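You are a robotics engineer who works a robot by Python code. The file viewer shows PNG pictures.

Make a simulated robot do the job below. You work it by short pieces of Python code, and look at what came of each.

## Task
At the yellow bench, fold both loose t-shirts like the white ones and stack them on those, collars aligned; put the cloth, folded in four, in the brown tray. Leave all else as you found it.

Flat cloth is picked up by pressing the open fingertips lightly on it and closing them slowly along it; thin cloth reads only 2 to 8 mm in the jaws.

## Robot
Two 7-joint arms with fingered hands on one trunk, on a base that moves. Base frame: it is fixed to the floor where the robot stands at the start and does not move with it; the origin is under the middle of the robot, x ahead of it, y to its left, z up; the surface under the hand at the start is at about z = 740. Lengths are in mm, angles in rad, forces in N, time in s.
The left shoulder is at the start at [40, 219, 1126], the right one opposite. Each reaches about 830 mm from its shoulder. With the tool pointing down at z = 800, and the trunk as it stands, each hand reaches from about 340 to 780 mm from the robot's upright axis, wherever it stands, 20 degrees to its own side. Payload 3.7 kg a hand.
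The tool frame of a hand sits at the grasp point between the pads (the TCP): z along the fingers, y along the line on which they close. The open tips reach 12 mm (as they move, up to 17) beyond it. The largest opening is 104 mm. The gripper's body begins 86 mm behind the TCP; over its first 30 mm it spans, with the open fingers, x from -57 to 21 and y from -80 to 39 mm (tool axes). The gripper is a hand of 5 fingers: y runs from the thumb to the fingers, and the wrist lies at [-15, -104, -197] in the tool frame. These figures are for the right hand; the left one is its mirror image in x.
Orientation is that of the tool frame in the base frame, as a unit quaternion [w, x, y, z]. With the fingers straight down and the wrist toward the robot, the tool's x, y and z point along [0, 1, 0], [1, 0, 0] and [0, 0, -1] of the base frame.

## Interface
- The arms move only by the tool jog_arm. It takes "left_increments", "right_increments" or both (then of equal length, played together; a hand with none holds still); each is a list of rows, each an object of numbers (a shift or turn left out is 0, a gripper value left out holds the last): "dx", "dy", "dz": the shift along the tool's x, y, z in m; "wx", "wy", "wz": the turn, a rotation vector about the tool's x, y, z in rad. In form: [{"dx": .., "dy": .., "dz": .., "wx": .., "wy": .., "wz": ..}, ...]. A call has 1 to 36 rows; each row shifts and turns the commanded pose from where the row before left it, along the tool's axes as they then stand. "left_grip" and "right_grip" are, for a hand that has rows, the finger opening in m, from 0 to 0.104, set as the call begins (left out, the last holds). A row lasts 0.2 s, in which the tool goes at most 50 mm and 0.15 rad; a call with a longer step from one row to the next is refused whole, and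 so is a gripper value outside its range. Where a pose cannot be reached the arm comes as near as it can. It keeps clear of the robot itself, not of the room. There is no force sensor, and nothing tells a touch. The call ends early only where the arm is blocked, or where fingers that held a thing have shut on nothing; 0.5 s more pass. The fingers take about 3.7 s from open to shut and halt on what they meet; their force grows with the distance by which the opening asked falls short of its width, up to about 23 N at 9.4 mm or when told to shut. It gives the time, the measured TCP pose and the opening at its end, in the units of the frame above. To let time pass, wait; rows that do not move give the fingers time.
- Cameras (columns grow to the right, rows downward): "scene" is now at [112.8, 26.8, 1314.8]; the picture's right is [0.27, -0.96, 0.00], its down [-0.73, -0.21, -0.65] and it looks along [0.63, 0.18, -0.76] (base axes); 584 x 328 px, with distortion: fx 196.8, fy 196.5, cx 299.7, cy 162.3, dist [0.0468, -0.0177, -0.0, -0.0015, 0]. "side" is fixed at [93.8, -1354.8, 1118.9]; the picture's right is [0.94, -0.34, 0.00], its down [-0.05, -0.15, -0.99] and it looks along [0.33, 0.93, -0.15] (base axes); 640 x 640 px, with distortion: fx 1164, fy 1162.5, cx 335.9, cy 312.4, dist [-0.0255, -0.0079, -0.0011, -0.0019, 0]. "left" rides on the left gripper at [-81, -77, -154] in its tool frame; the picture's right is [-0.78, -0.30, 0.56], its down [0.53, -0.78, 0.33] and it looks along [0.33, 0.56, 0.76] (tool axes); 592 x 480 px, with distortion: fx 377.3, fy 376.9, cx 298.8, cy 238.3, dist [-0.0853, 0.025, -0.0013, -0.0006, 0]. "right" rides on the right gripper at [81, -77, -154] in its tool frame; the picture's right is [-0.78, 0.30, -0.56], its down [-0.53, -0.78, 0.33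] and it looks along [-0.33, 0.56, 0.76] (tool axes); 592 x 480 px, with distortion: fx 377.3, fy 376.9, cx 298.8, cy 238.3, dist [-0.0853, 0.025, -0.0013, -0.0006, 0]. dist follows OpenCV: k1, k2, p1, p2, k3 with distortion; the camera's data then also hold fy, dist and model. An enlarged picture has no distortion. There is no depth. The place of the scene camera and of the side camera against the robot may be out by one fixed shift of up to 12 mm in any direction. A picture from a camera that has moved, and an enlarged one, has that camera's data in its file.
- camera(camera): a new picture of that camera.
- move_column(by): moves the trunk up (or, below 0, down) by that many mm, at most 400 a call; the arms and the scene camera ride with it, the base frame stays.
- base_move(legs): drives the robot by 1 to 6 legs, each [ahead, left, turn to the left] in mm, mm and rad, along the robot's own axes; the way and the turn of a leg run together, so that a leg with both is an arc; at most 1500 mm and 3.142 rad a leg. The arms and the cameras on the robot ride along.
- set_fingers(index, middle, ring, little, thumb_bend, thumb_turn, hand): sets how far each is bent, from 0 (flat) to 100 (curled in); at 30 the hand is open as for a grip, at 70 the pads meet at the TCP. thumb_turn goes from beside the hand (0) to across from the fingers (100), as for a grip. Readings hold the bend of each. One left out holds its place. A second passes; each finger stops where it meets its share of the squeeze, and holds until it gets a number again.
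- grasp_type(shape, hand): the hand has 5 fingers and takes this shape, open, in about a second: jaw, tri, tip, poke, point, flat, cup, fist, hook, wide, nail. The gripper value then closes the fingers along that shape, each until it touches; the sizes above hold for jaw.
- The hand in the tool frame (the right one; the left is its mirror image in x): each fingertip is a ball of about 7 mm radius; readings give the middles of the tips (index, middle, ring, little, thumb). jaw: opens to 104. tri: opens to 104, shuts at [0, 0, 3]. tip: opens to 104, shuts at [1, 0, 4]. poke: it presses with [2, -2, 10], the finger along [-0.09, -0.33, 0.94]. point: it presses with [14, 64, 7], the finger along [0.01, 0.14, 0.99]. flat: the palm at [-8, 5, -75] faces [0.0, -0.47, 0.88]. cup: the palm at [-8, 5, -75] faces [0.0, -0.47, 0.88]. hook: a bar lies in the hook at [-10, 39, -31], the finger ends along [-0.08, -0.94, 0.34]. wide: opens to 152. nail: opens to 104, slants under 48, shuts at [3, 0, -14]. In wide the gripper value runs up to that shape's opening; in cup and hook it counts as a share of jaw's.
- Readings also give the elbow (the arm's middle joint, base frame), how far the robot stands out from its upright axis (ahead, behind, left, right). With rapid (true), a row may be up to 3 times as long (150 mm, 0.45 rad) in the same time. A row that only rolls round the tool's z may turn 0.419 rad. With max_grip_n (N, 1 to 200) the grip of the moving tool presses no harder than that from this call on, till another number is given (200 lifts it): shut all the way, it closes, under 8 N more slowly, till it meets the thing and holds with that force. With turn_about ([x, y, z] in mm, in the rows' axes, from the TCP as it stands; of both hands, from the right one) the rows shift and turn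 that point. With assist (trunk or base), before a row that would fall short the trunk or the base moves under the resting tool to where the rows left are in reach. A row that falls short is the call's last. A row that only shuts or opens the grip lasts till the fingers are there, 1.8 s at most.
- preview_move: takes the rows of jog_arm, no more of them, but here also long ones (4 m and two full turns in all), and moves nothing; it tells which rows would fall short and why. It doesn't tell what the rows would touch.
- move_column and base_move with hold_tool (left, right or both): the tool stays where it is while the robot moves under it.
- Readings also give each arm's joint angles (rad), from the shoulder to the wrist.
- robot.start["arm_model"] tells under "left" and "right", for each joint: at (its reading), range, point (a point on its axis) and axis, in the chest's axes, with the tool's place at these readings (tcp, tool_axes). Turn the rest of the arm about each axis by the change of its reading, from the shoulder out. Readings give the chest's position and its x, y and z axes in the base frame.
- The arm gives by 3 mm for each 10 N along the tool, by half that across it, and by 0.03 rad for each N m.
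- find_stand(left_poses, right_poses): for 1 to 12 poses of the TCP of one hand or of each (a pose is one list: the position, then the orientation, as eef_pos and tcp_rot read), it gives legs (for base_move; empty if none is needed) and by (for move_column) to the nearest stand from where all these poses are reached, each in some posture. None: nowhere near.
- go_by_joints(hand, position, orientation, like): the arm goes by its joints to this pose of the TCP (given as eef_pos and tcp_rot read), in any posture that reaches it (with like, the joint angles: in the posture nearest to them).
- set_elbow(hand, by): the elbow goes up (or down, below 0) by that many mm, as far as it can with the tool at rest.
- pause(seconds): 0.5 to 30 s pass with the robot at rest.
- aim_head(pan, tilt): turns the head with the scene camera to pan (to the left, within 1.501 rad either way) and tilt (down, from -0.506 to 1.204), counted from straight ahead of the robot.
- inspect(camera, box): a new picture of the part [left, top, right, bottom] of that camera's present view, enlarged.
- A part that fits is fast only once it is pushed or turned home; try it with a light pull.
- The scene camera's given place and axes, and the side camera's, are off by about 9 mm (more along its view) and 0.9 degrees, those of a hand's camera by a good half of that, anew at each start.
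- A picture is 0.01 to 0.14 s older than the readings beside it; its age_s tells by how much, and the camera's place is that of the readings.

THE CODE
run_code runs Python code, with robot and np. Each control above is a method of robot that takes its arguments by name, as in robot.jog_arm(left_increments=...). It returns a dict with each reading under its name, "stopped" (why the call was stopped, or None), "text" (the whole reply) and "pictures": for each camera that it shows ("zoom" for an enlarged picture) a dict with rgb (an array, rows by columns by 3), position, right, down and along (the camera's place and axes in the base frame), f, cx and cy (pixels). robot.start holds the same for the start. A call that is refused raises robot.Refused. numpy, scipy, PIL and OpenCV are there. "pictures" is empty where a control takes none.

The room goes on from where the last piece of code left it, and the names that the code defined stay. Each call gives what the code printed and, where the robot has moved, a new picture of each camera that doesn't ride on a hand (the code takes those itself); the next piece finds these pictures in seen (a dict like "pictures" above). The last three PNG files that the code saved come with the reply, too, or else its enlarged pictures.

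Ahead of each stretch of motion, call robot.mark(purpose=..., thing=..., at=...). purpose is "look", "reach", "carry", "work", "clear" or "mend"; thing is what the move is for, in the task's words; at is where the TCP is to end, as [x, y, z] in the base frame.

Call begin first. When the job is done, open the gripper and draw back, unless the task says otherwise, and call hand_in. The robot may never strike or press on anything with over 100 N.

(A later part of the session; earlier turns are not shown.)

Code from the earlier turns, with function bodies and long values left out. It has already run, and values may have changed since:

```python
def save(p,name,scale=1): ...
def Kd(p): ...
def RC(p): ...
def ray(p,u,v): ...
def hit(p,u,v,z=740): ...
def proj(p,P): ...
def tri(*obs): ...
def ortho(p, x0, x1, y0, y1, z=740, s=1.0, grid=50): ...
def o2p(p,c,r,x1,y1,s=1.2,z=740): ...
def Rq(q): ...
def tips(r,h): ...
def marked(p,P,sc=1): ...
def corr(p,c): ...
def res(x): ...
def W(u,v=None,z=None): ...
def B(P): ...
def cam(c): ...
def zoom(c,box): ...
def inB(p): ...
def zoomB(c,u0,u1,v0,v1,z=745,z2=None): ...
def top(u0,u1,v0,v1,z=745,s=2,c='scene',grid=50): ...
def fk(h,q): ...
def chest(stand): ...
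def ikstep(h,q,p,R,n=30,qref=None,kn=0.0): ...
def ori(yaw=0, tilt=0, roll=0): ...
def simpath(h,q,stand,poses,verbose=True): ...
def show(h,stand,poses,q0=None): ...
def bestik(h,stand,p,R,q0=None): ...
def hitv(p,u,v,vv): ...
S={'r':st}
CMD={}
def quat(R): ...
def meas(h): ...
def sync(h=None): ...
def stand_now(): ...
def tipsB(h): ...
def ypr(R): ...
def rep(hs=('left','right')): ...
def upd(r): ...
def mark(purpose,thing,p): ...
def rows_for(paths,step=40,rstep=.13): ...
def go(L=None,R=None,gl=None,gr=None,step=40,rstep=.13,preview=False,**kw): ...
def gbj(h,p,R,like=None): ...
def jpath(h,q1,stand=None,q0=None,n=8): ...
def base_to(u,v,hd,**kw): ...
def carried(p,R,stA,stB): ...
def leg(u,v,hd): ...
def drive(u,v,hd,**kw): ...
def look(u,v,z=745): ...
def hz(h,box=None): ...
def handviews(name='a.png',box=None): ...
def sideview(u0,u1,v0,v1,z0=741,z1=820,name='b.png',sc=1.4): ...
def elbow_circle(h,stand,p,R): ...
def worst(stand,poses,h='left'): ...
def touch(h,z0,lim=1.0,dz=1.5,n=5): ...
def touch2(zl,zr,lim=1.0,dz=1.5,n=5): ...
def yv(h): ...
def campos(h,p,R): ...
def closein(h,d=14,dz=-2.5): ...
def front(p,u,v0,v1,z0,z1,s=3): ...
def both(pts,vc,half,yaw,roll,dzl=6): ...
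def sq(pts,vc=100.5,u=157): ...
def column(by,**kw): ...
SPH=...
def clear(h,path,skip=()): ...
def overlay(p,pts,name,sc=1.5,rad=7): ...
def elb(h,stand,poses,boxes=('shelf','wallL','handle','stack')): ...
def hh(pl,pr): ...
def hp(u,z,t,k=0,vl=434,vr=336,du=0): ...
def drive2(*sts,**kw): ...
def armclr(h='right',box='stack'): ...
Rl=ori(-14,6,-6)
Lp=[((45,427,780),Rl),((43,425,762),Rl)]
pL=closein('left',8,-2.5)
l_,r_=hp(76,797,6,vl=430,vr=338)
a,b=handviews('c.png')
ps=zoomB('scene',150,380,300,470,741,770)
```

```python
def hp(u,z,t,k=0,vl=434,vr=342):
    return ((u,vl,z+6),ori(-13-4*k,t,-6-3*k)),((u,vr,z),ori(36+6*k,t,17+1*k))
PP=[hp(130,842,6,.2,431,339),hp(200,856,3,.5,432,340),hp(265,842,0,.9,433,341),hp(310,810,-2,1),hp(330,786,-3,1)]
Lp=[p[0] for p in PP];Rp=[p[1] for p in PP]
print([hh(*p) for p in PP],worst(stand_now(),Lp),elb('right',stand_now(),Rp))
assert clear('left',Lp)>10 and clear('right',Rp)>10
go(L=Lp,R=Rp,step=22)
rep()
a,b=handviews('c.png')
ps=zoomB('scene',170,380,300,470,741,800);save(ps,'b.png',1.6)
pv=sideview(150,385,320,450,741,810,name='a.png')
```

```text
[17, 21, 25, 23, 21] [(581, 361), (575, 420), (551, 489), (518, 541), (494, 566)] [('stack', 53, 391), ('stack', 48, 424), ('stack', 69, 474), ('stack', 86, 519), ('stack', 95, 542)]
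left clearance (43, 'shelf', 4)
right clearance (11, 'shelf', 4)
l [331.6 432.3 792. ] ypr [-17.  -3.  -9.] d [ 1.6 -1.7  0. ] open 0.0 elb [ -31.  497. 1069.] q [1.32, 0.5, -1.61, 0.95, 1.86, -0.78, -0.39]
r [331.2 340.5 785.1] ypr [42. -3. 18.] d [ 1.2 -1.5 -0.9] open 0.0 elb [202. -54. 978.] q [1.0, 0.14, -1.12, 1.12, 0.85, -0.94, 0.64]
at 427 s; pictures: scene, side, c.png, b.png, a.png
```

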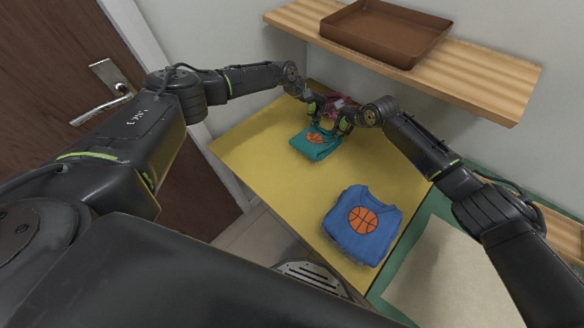

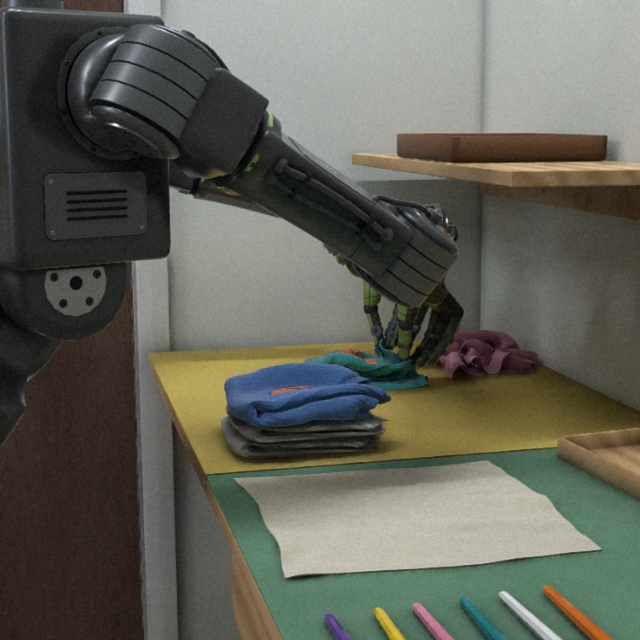

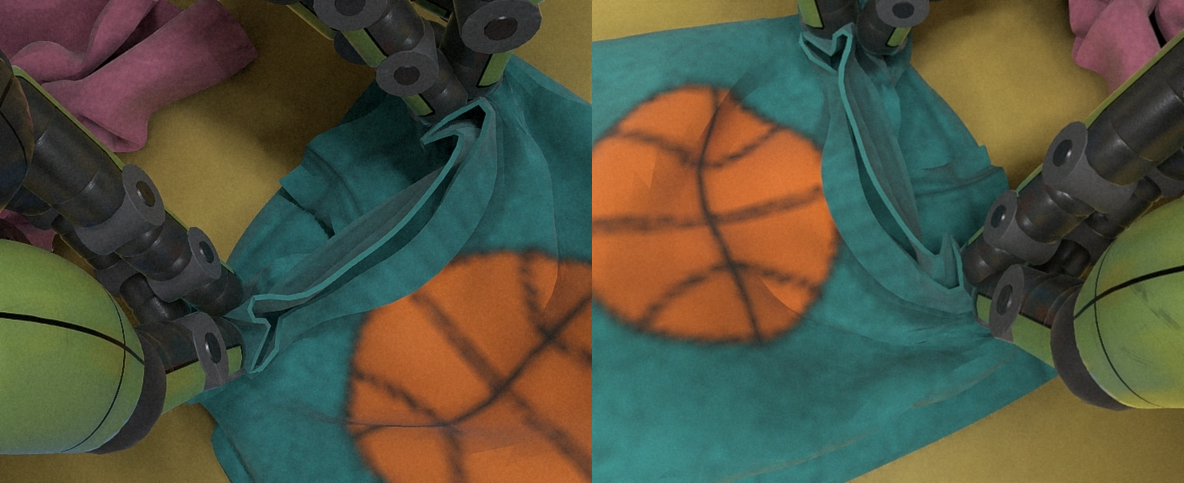

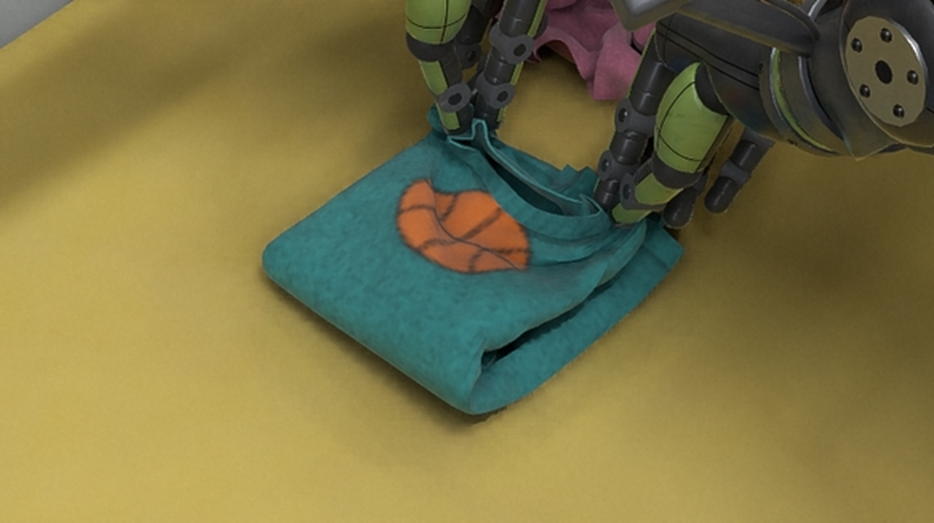

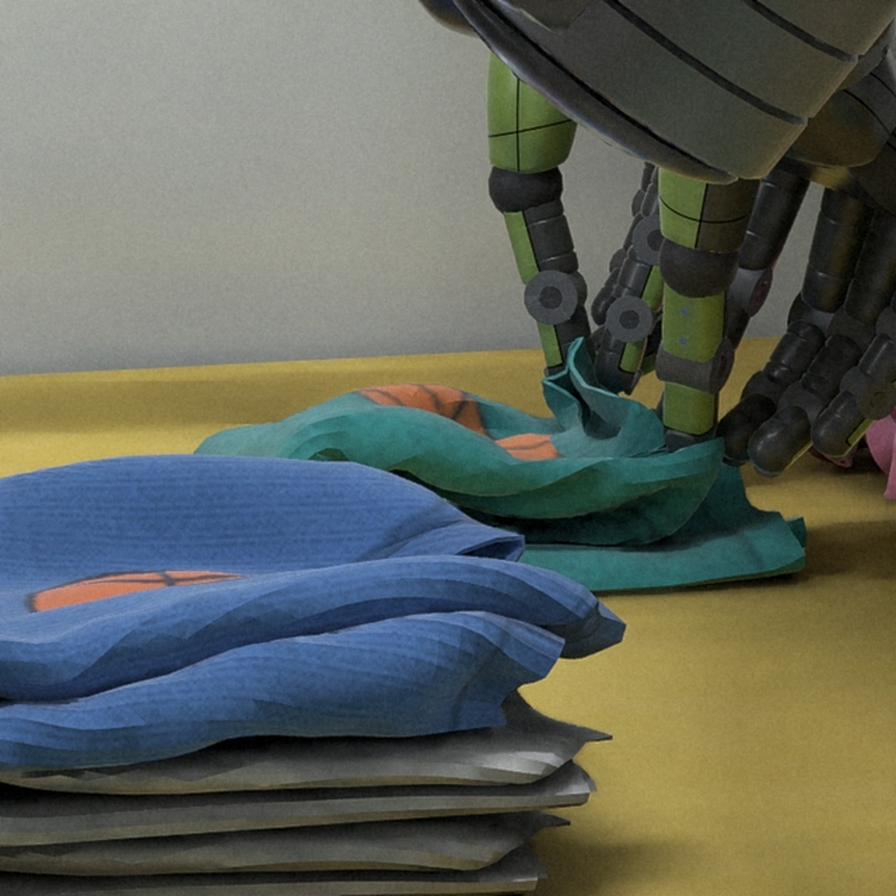

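```python
a=zoomB('left',180,380,300,470,741,790);b=zoomB('right',180,380,300,470,741,790)
save(np.hstack([ortho(ps,160,400,290,490,z=755,s=2.2),ortho(a,160,400,290,490,z=755,s=2.2),ortho(b,160,400,290,490,z=755,s=2.2)]),'a.png')
print(hitv(pv,195/1.4,448/1.4,455),hitv(pv,805/1.4,545/1.4,318),hitv(pv,400/1.4,385/1.4,395))
```

```text
[208.9 455.  762. ] [357.  318.  753.9] [257.3 395.  790.6]
at 427 s; pictures: a.png
```

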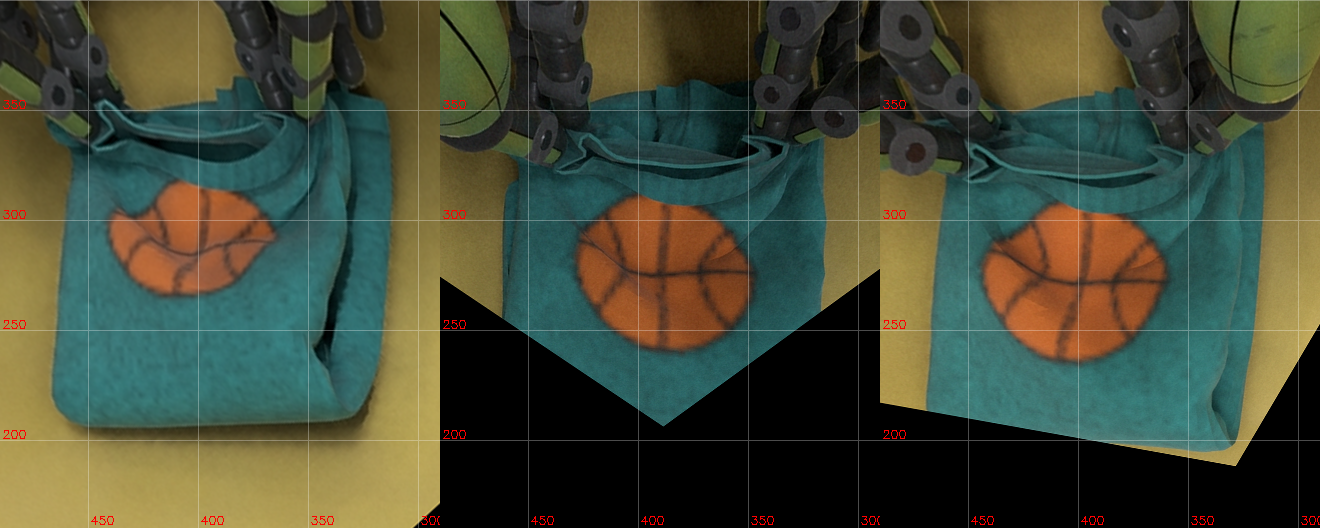

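```python
sync();rep()
RLt=ori(-15,-8,-7);RRt=ori(36,-8,15)
def tcp_from_thumb(th,R,op): return np.array(th,float)-R@np.array([0,-(op/2+7),3.5])
thL=(318,436,764);thR=(322,337,758)
for op in (0,40):
    l_=(tcp_from_thumb(thL,RLt,op),RLt);r_=(tcp_from_thumb(thR,RRt,op),RRt)
    print(op,l_[0].round(),r_[0].round(),hh(l_,r_),worst(stand_now(),[l_]),elb('right',stand_now(),[r_]))
    print([(r_[0]+RRt@[x,op/2+7,4]).round() for x in (6,-11,-28)],[(l_[0]+RLt@[-x,op/2+7,4]).round() for x in (6,-11,-28)])
    clear('left',[l_]);clear('right',[r_])
go(L=[l_],R=[r_],preview=True)
```

```text
l [331.6 432.3 792. ] ypr [-17.  -3.  -9.] d [0. 0. 0.] open 0.0 elb [ -31.  497. 1069.] q [1.32, 0.5, -1.61, 0.95, 1.86, -0.78, -0.39]
r [331.2 340.5 785.1] ypr [42. -3. 18.] d [0. 0. 0.] open 0.0 elb [202. -54. 978.] q [1.0, 0.14, -1.12, 1.12, 0.85, -0.94, 0.64]
0 [325. 434. 766.] [328. 341. 760.] -11 [(483, 571)] [('stack', 101, 555)]
[array([329., 350., 757.]), array([339., 337., 753.]), array([349., 324., 748.])] [array([330., 426., 762.]), array([334., 443., 760.]), array([338., 459., 758.])]
left clearance (33, 'bench', 0)
right clearance (19, 'shelf', 0)
40 [344. 429. 764.] [344. 353. 758.] -29 [(460, 586)] [('stack', 122, 574)]
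[array([361., 375., 752.]), array([370., 361., 747.]), array([380., 348., 743.])] [array([368., 415., 757.]), array([372., 432., 755.]), array([377., 448., 753.])]
left clearance (30, 'bench', 0)
right clearance (18, 'shelf', 0)
1 rows: every row is in reach
at 427 s; pictures: scene, side
```

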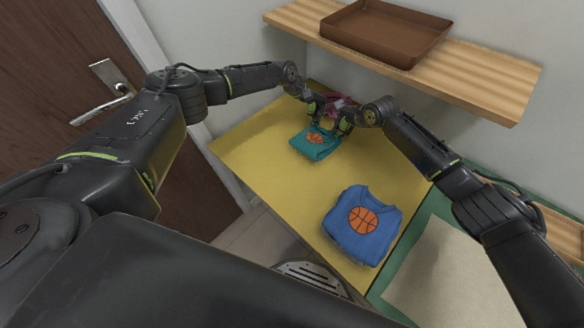

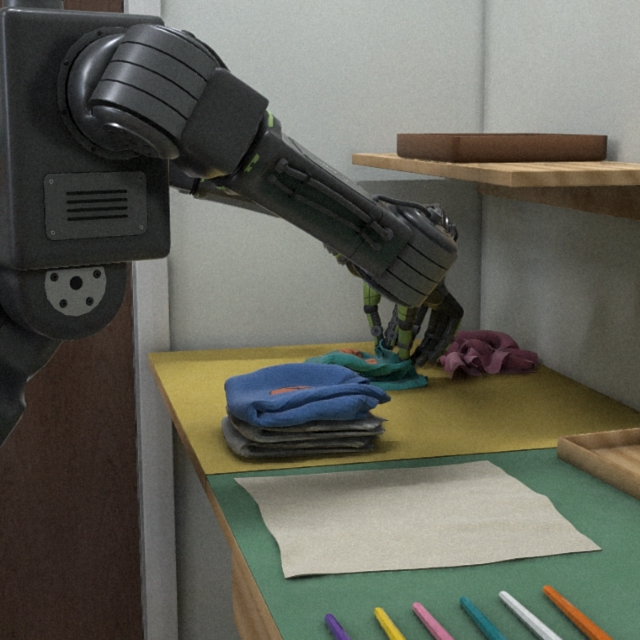

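```python
def hh2(pl,pr):
    out=[]
    for i,(c1_,r1) in enumerate(SPH):
        for j,(c2_,r2) in enumerate(SPH):
            A_=np.array(pl[0])+pl[1]@(np.array(c1_,float)*[-1,1,1]);B_=np.array(pr[0])+pr[1]@np.array(c2_,float)
            out.append((round(np.linalg.norm(A_-B_)-r1-r2),i,j))
    return sorted(out)[:3]
print(hh2(l_,r_))
thL=(318,442,763);thR=(323,331,758)
res_=[]
for yl in (-10,-18,-26):
  for rl in (-4,-8,-12):
    for yr in (15,22,30,38):
      for rr in (6,10,14):
        A_=ori(yl,-7,rl);B_=ori(yr,-7,rr)
        l_=(tcp_from_thumb(thL,A_,42),A_);r_=(tcp_from_thumb(thR,B_,44),B_)
        res_.append((hh(l_,r_),yl,rl,yr,rr,worst(stand_now(),[l_])[0][1]))
for x in sorted(res_,reverse=True)[:25]: print(x)
```

```text
[(-29, 4, 4), (10, 3, 3), (30, 6, 3)]
(6, -26, -12, 38, 14, 613)
(0, -26, -12, 30, 14, 613)
(-1, -18, -12, 38, 14, 603)
(-4, -26, -12, 38, 10, 613)
(-5, -26, -8, 38, 14, 602)
(-6, -10, -12, 38, 14, 593)
(-6, -26, -12, 22, 14, 613)
(-7, -18, -12, 30, 14, 603)
(-9, -18, -12, 38, 10, 603)
(-10, -26, -8, 30, 14, 602)
(-10, -26, -12, 15, 14, 613)
(-11, -26, -12, 38, 6, 613)
(-11, -26, -12, 30, 10, 613)
(-12, -10, -12, 30, 14, 593)
(-12, -18, -8, 38, 14, 593)
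(-13, -18, -12, 22, 14, 603)
(-13, -26, -4, 38, 14, 591)
(-14, -10, -12, 38, 10, 593)
(-15, -26, -8, 38, 10, 602)
(-15, -26, -8, 22, 14, 602)
(-16, -18, -12, 38, 6, 603)
(-17, -18, -12, 30, 10, 603)
(-17, -18, -12, 15, 14, 603)
(-17, -26, -12, 22, 10, 613)
(-18, -10, -8, 38, 14, 584)
at 427 s; pictures: none, as the robot has not moved
```

```python
RLt=ori(-17,-7,-9);RRp=ori(43,2,19)
l0=(tcp_from_thumb((318,439,769),ori(-17,-4,-9),0),ori(-17,-4,-9));r0=(tcp_from_thumb((323,334,762),RRp,0),RRp)
l1=(tcp_from_thumb((318,439,769),RLt,44),RLt)
print(l0[0].round(),r0[0].round(),l1[0].round(),hh2(l0,r0),hh2(l1,r0),worst(stand_now(),[l1]))
go(L=[l0],R=[r0],step=9)
rep()
mark('reach','teal t-shirt: take all layers at the far corners',l1[0])
go(L=[l1],gl=44,step=3.2)
rep(['left']);print(tipsB('left').round(1))
a,b=handviews('c.png')
b=zoomB('right',300,385,395,470,741,790);save(b,'a.png',1.4)
```

```text
[325. 437. 772.] [329. 338. 766.] [346. 430. 769.] [(39, 4, 4), (46, 3, 3), (56, 6, 6)] [(33, 4, 4), (38, 3, 3), (49, 6, 6)] [(456, 592)]
l [324.6 437.1 772.5] ypr [-17.  -4.  -9.] d [-0.4 -0.3  0.5] open 0.0 elb [ -32.  496. 1060.] q [1.29, 0.5, -1.61, 0.92, 1.86, -0.78, -0.42]
r [328.8 337.9 765.8] ypr [43.  2. 19.] d [-0.1  0.1  0.3] open 0.0 elb [194. -71. 959.] q [0.93, 0.18, -1.13, 1.17, 0.76, -0.83, 0.66]
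l [345.2 430.  768.9] ypr [-17.  -7.  -9.] d [-0.7 -0.5 -0. ] open 34.7 elb [  -0.  463. 1057.] q [1.29, 0.35, -1.59, 0.7, 1.88, -0.87, -0.49]
[[363.3 417.6 764.6]
 [369.7 432.7 761.6]
 [371.2 449.9 761.7]
 [379.8 464.7 771.4]
 [322.3 436.8 768.7]]
at 431 s; pictures: scene, side, c.png, a.png
```

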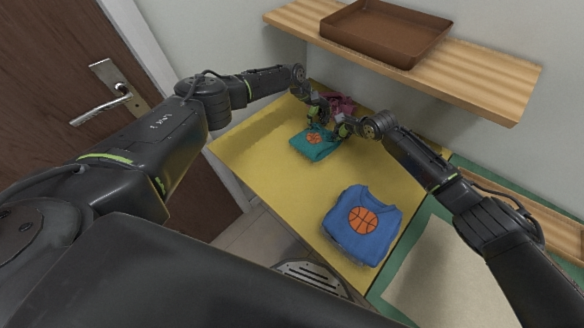

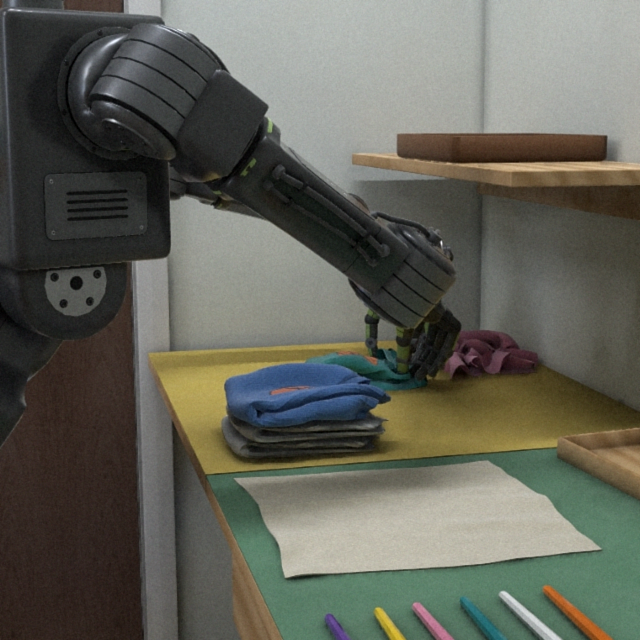

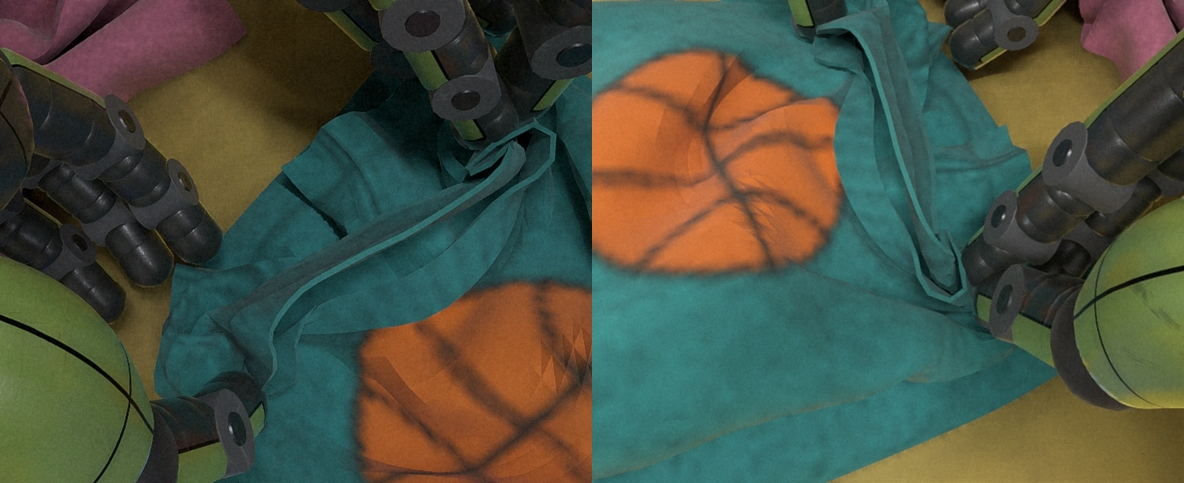

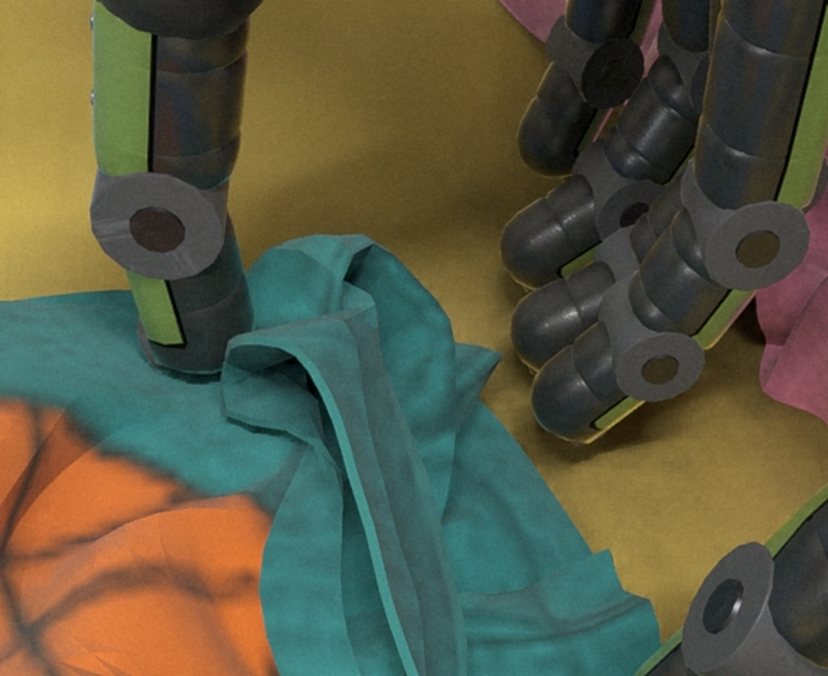

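```python
go(L=[((343,431,766),)],step=4)
touch('left',763,n=4)
rep(['left']);print(tipsB('left').round(1))
b=zoomB('right',300,385,395,470,741,790);save(b,'a.png',1.2)
pL=meas('left')[0]+RLt@np.array([0,-17,0])+[0,0,-2.5]
go(L=[(pL,)],gl=0,step=2.4,max_grip_n=12)
go(L=[(pL,)],gl=0)
rep(['left']);print(S['r']['left_fingertips'])
b=zoomB('right',300,385,395,470,741,790);save(b,'b.png',1.2)
a=hz('left');save(a,'c.png',1.2)
```

```text
left 763.0 763.0 -0.3
left 761.5 762.6 0.8
left 760.0 761.4 1.1
l [343.3 430.8 761.4] ypr [-17.  -7.  -9.] d [ 0.3 -0.2  1.4] open 44.4 elb [  -1.  462. 1052.] q [1.27, 0.35, -1.58, 0.69, 1.88, -0.86, -0.51]
[[368.1 416.  755.7]
 [373.2 431.4 753.3]
 [378.7 448.6 753.8]
 [387.  463.8 762.5]
 [314.1 439.7 761.5]]
l [327.3 435.3 763.2] ypr [-17.  -7.  -9.] d [ 0.  -0.8  2.3] open 2.3 elb [ -18.  481. 1055.] q [1.28, 0.43, -1.6, 0.82, 1.85, -0.84, -0.45]
[[-6.2, 5.5, 5.5], [10.6, 3.7, 3.9], [27.9, -0.5, 0.1], [42.2, 1.8, -11.5], [1.0, -16.9, 2.3]]
at 440 s; pictures: scene, side, a.png, b.png, c.png
```

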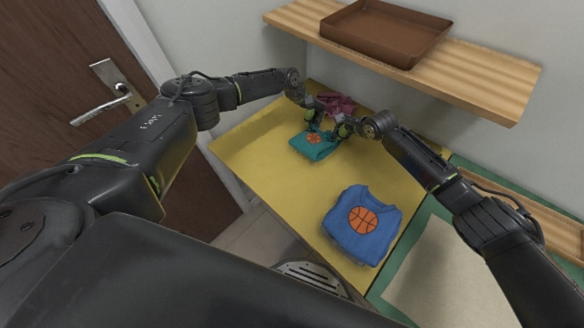

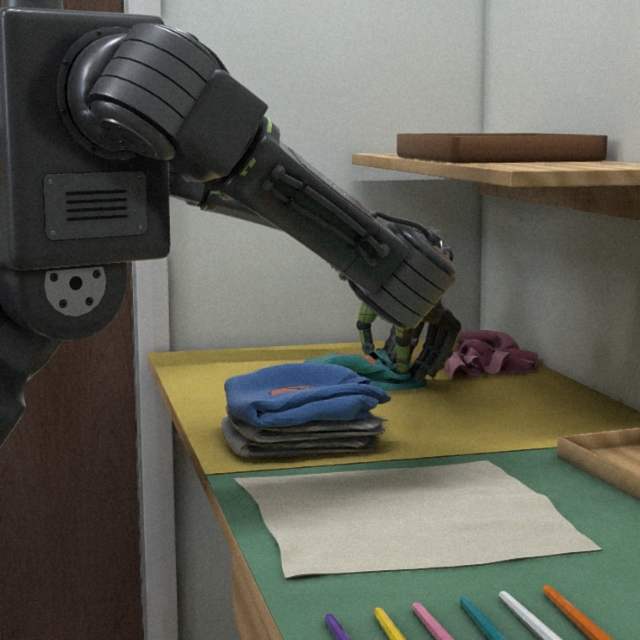

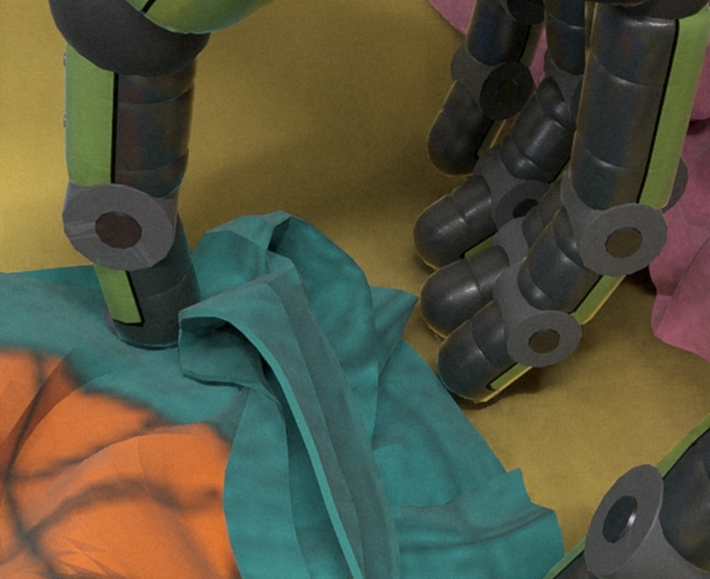

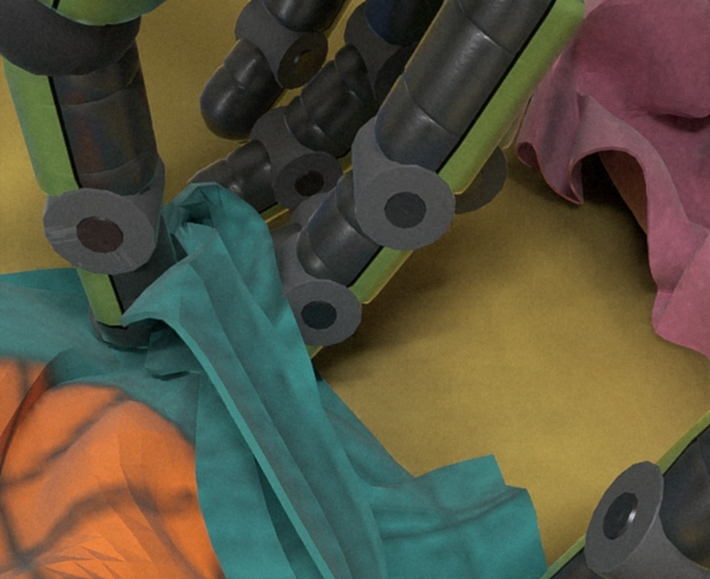

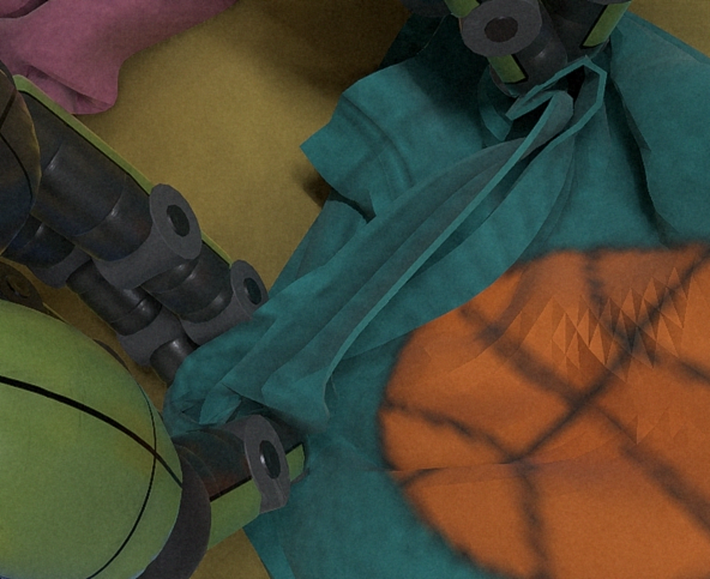

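```python
RRt=ori(30,-7,11);RLp=ori(-20,1,-12)
r1=(tcp_from_thumb((324,334,762),RRt,42),RRt);l2=((327,437,765),RLp)
print(r1[0].round(),hh2(l2,r1),hh2(CMD['left'],r1),elb('right',stand_now(),[r1]));assert clear('right',[r1])>5
go(L=[l2],R=[r1],gr=42,step=2.5)
go(R=[(r1[0]+[0,0,-2],)],step=2)
touch('right',757.5,n=4)
rep();print(tipsB('right').round(1))
a=zoomB('left',300,385,305,385,741,790);save(a,'a.png',1.2)
b=hz('right');save(b,'b.png',1.2)
```

```text
[348. 348. 762.] [(6, 4, 4), (38, 3, 3), (50, 6, 3)] [(-21, 4, 4), (28, 3, 3), (47, 3, 6)] [('stack', 117, 568)]
right clearance (27, 'shelf', 0)
right 757.5 757.7 -0.6
right 756.0 756.4 -0.4
right 754.5 755.4 0.1
right 753.0 754.9 1.1
l [326.1 437.1 767. ] ypr [-20.   1. -12.] d [-0.9  0.1  2. ] open 0.0 elb [ -37.  493. 1041.] q [1.21, 0.49, -1.48, 0.85, 1.94, -0.8, -0.61]
r [348.8 348.8 754.9] ypr [31. -7. 11.] d [0.4 0.7 1.9] open 41.2 elb [187.  -8. 985.] q [1.03, -0.01, -1.15, 0.88, 0.67, -1.0, 0.8]
[[367.6 369.3 749.7]
 [376.5 353.8 746.1]
 [386.1 340.1 746.6]
 [398.9 327.1 754. ]
 [324.8 333.8 755.3]]
at 447 s; pictures: scene, side, a.png, b.png
```

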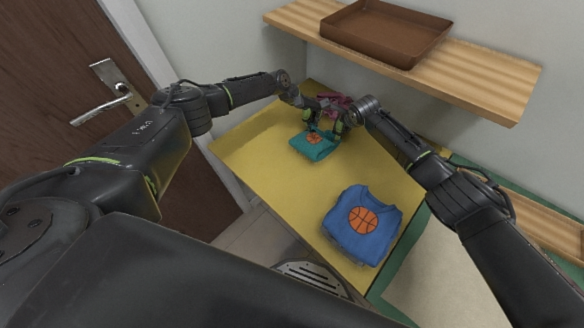

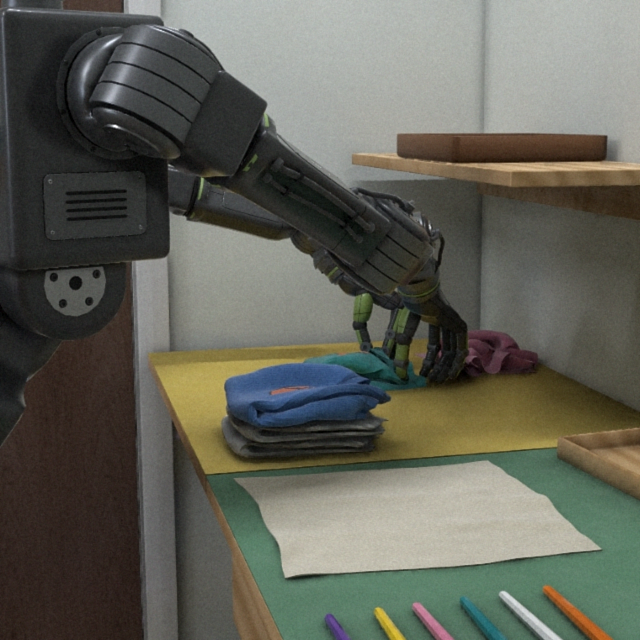

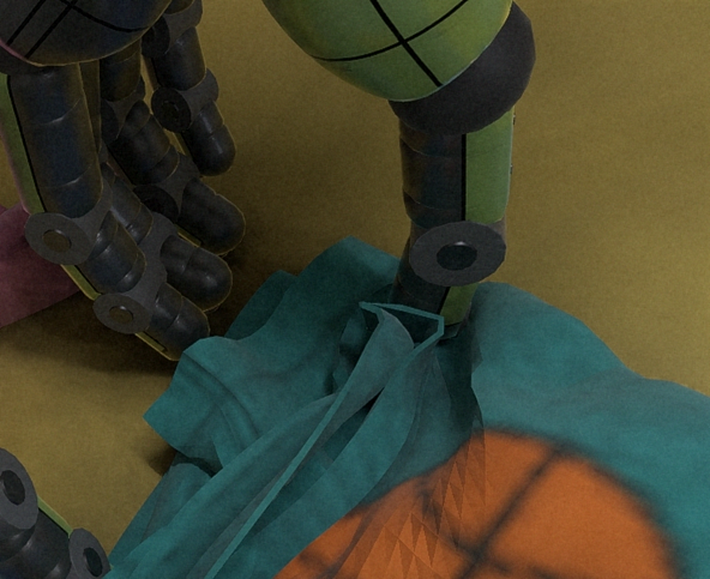

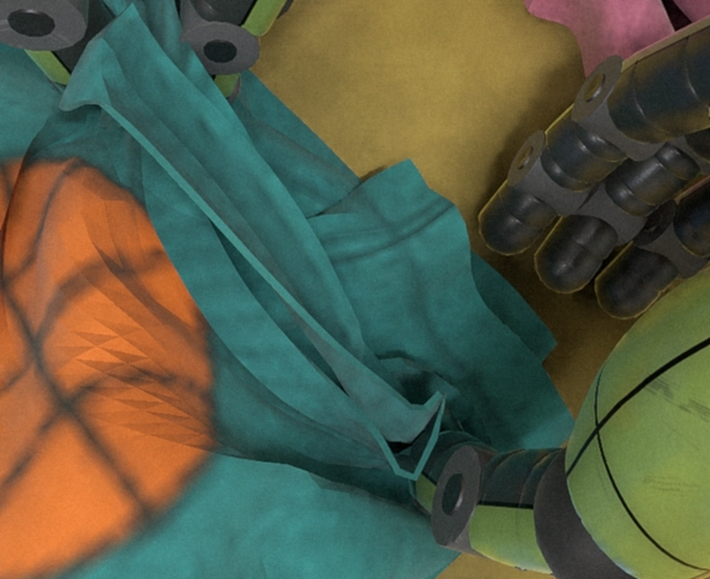

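```python
pR=meas('right')[0]+RRt@np.array([0,-17,0])+[0,0,-2.2]
go(R=[(pR,)],gr=0,step=2.4,max_grip_n=12)
go(R=[(pR,)],gr=0)
rep();print(S['r']['right_fingertips'])
mark('carry','folded teal t-shirt',(205,101,835))
l_=((318,437,808),ori(-18,4,-11));r_=((322,339,801),ori(34,4,14))
print(hh2(l_,r_));assert clear('right',[r_])>5
go(L=[l_],R=[r_],step=12)
rep();print(S['r']['left_fingertips'],S['r']['right_fingertips'])
a,b=handviews('c.png')
ps=zoomB('scene',170,380,300,470,741,820);save(ps,'b.png',1.6)
pv=sideview(190,385,320,450,741,830,name='a.png')
```

```text
l [326.2 437.  766.9] ypr [-20.   1. -12.] d [-0.8 -0.   1.9] open 0.0 elb [ -37.  493. 1041.] q [1.21, 0.49, -1.48, 0.85, 1.94, -0.8, -0.61]
r [334.4 339.6 755.3] ypr [31. -7. 11.] d [ 0.  -0.3  0.6] open 0.0 elb [189. -24. 976.] q [1.0, 0.04, -1.15, 1.01, 0.64, -1.05, 0.85]
[[5.9, 5.5, 5.2], [-11.5, 4.8, 4.3], [-26.7, -0.1, 0.6], [-43.1, 2.2, -12.0], [-0.1, -9.7, 3.8]]
[(26, 4, 4), (55, 3, 3), (63, 6, 6)]
right clearance (31, 'bench', 0)
l [317.1 437.  809. ] ypr [-18.   4. -11.] d [-0.9  0.   1. ] open 0.0 elb [ -66.  523. 1066.] q [1.28, 0.64, -1.54, 1.12, 1.89, -0.7, -0.42]
r [322.4 338.7 801.5] ypr [34.  4. 14.] d [ 0.4 -0.3  0.5] open 0.0 elb [198. -66. 968.] q [0.96, 0.17, -1.17, 1.34, 0.49, -1.04, 1.02]
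[[-5.9, 3.0, 3.3], [10.5, 3.0, 4.3], [27.9, -1.3, -0.1], [42.2, 1.8, -11.5], [0.4, -16.1, 4.2]] [[5.1, 5.8, 4.0], [-11.5, 4.8, 4.3], [-26.7, -0.1, 0.6], [-43.1, 2.2, -12.0], [-0.5, -8.8, 4.5]]
at 451 s; pictures: scene, side, c.png, b.png, a.png
```

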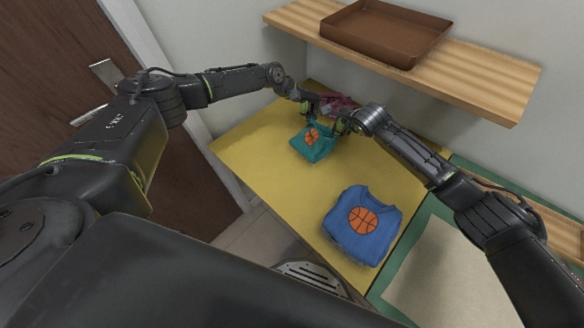

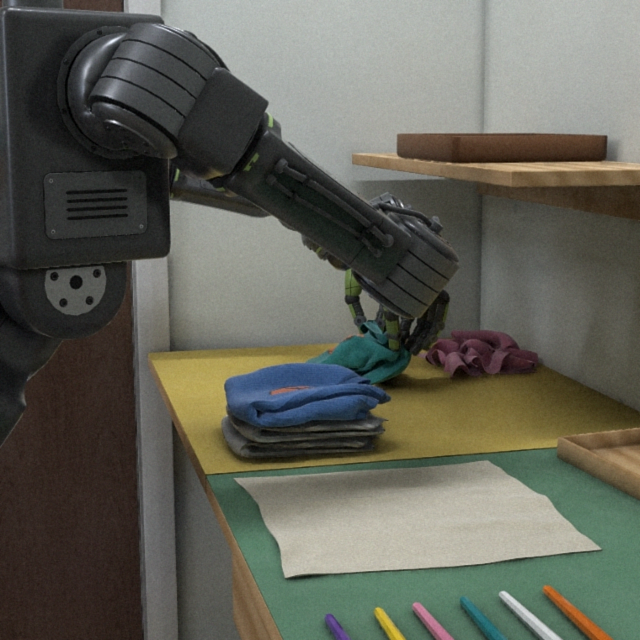

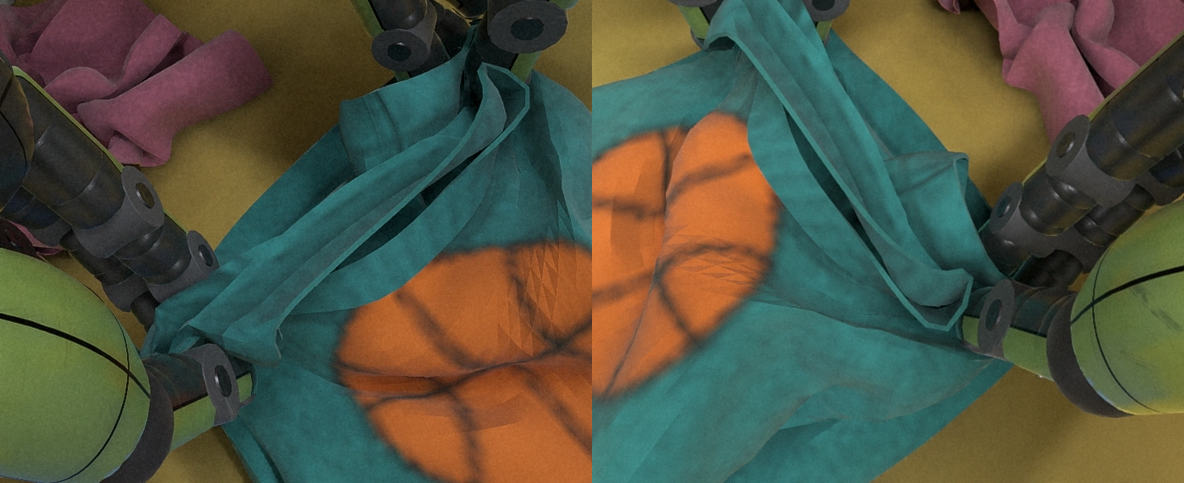

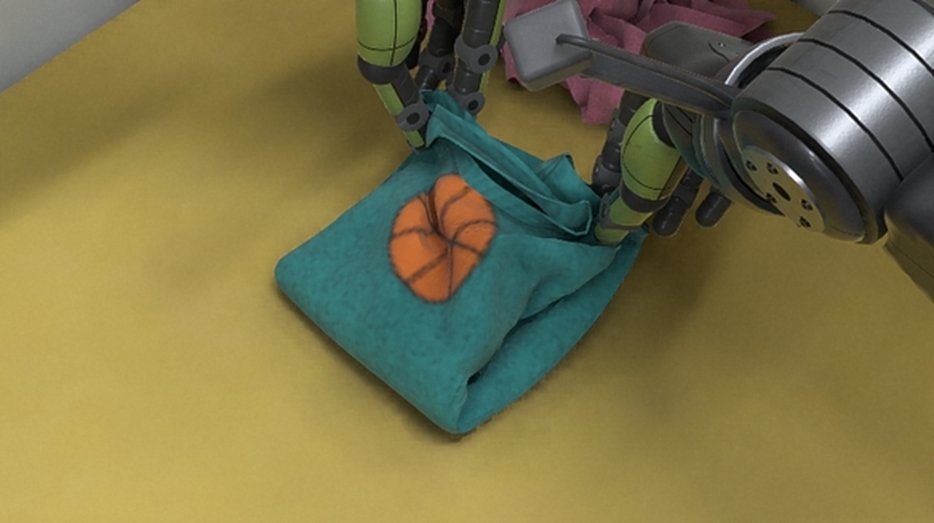

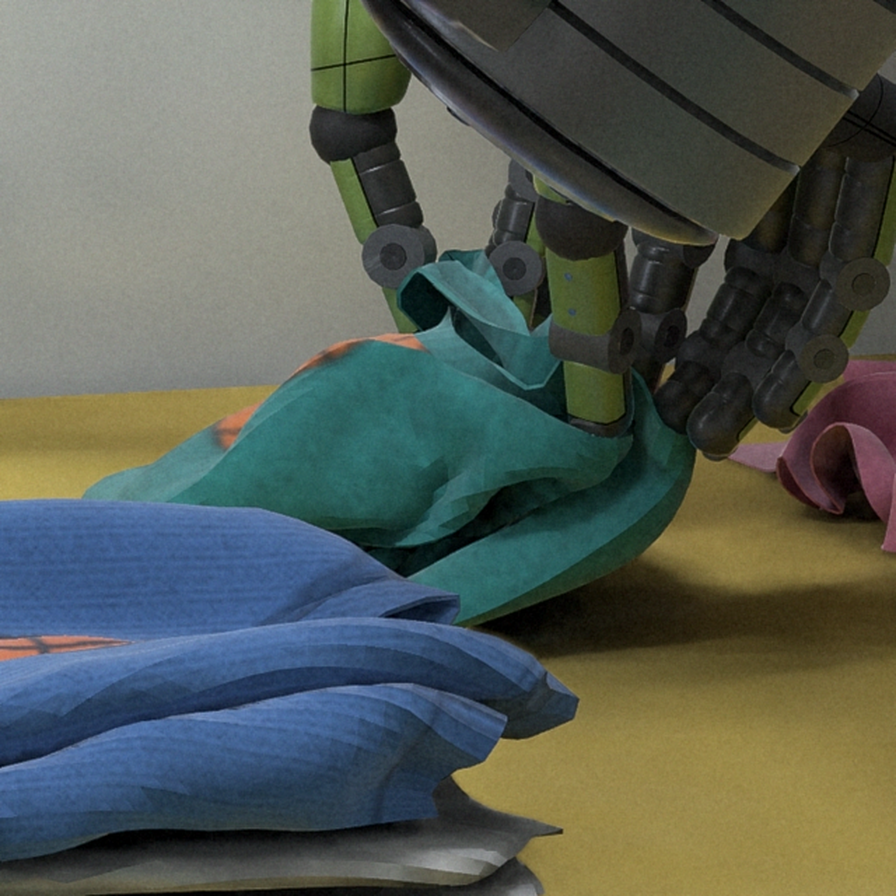

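```python
def tp(u,vc,z,t,half=50):
    return ((u-2,vc+half,z+6),ori(-18,t,-11)),((u+2,vc-half,z),ori(30,t,13))
PP=[tp(290,386,870,8),tp(245,375,940,10),tp(225,350,990,12)]
Lp=[p[0] for p in PP];Rp=[p[1] for p in PP]
print([hh(*p) for p in PP],worst(stand_now(),Lp),elb('right',stand_now(),Rp,('shelf',)))
assert clear('left',Lp)>10 and clear('right',Rp)>10
go(L=Lp,R=Rp,step=24)
drive(-305,-75,20)
look(120,130,800)
rep()
ps=zoomB('scene',20,240,0,300,760,1000);save(ps,'b.png',1.7)
pv=sideview(0,260,100,250,741,1000,name='a.png')
a,b=handviews('c.png')
```

```text
[25, 27, 30] [(554, 495), (573, 439), (577, 404)] [('shelf', 119, 456), ('shelf', 121, 408), ('shelf', 124, 370)]
left clearance (31, 'shelf', 1)
right clearance (27, 'shelf', 1)
stand [-305.3  -72.    19.5 1140.2] None [570.0, 360.0, 550.0, 330.0]
l [119.2 251.9 996.5] ypr [-22.  12. -11.] d [ 0.2  0.2 -0.2] open 0.0 elb [-270.  455. 1147.] q [1.6, 1.06, -1.53, 1.85, 1.71, -0.77, 0.1]
r [117.3 151.3 990.2] ypr [26. 12. 13.] d [-0.   0.3 -0.1] open 0.0 elb [  94. -210. 1021.] q [1.15, 0.2, -1.1, 1.98, 0.46, -1.7, 1.33]
at 457 s; pictures: scene, side, b.png, a.png, c.png
```

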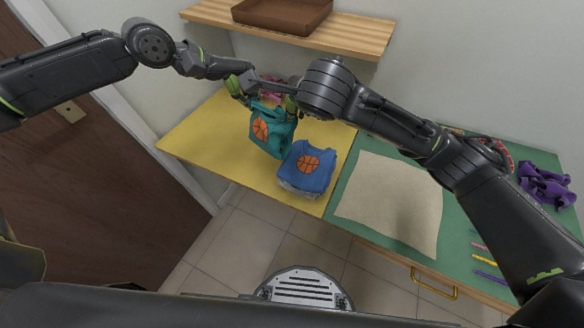

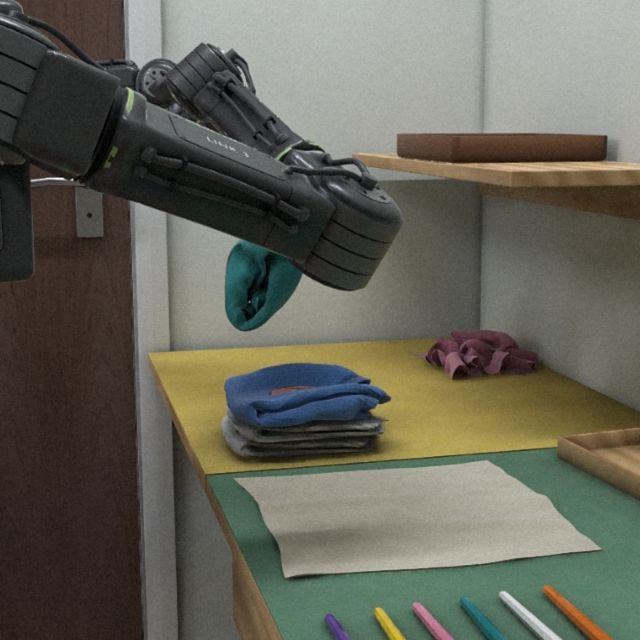

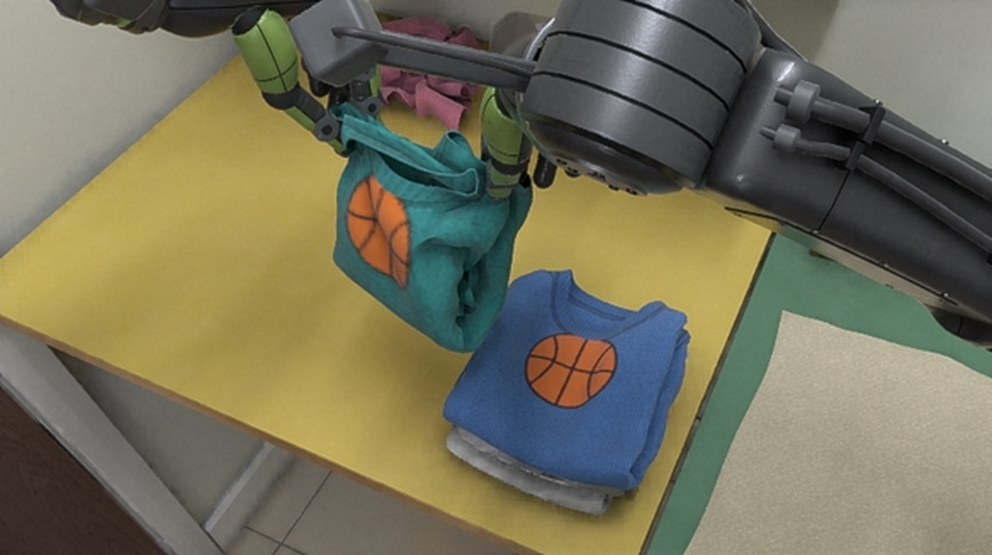

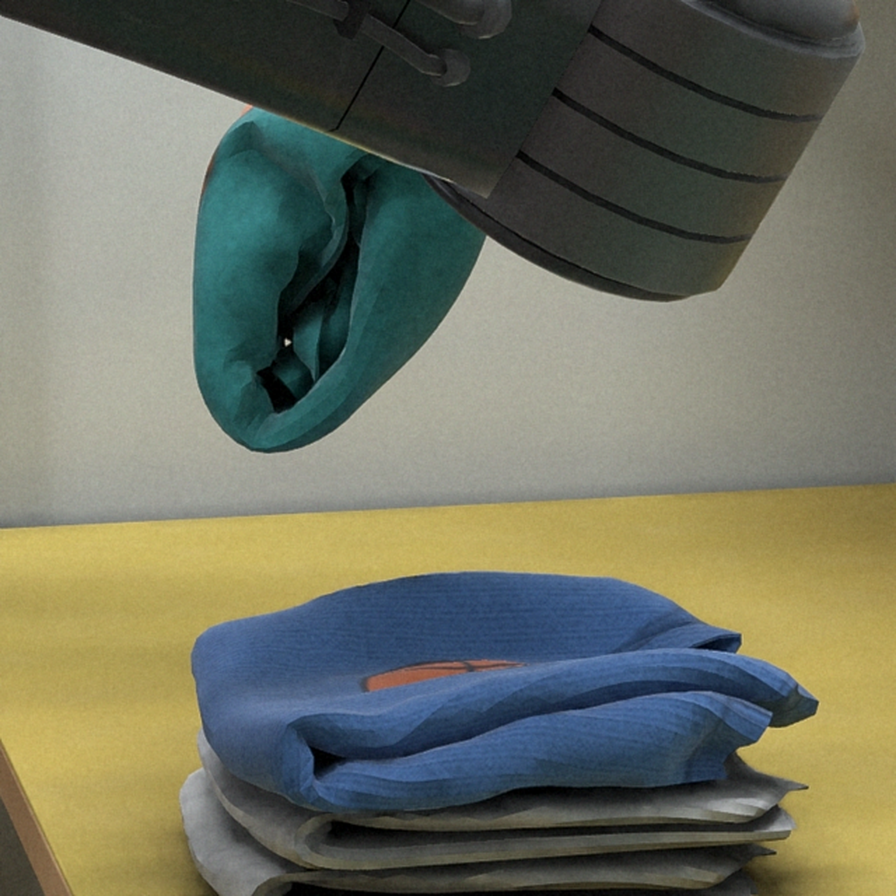

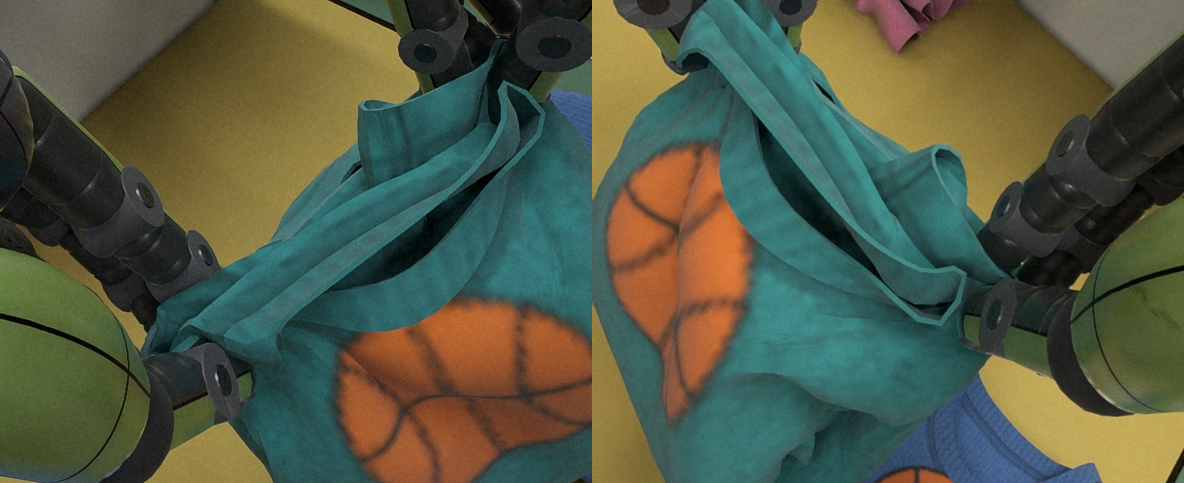

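```python
print('BR',tri((ps,462/1.7,350/1.7),(pv,268/1.4,450/1.4)))
for vv in (260,275,290): print('BL',hitv(ps,334/1.7,255/1.7,vv).round())
print('blue collar L',tri((ps,568/1.7,270/1.7),(pv,740/1.4,634/1.4)))
print('blue collar R',tri((ps,662/1.7,302/1.7),(pv,818/1.4,700/1.4)))
print('blue near L',tri((ps,445/1.7,410/1.7),(pv,193/1.4,655/1.4)),'near R',tri((ps,628/1.7,490/1.7),(pv,305/1.4,790/1.4)))
a=inB(cam('left'));b=inB(cam('right'));save(np.hstack([a['rgb'],b['rgb']]),'a.png',1.2)
save(ortho(ps,0,260,-20,230,z=805,s=3,grid=20),'b.png')
```

```text
BR (array([ 69.9, 162.6, 865.5]), [np.float64(1.7653885618935337), np.float64(1.765388561893452)])
BL [ 72. 260. 916.]
BL [ 86. 275. 895.]
BL [101. 290. 874.]
blue collar L (array([224. , 147.2, 800.6]), [np.float64(0.7169491781422012), np.float64(0.7169491781421343)])
blue collar R (array([224.9,  60.6, 798.9]), [np.float64(0.2507195048605232), np.float64(0.2507195048603891)])
blue near L (array([ 50.1, 175.2, 798.6]), [np.float64(2.2549411117237343), np.float64(2.254941111723821)]) near R (array([ 55.5,  23.5, 789.6]), [np.float64(2.269713650440085), np.float64(2.269713650440056)])
at 457 s; pictures: a.png, b.png
```

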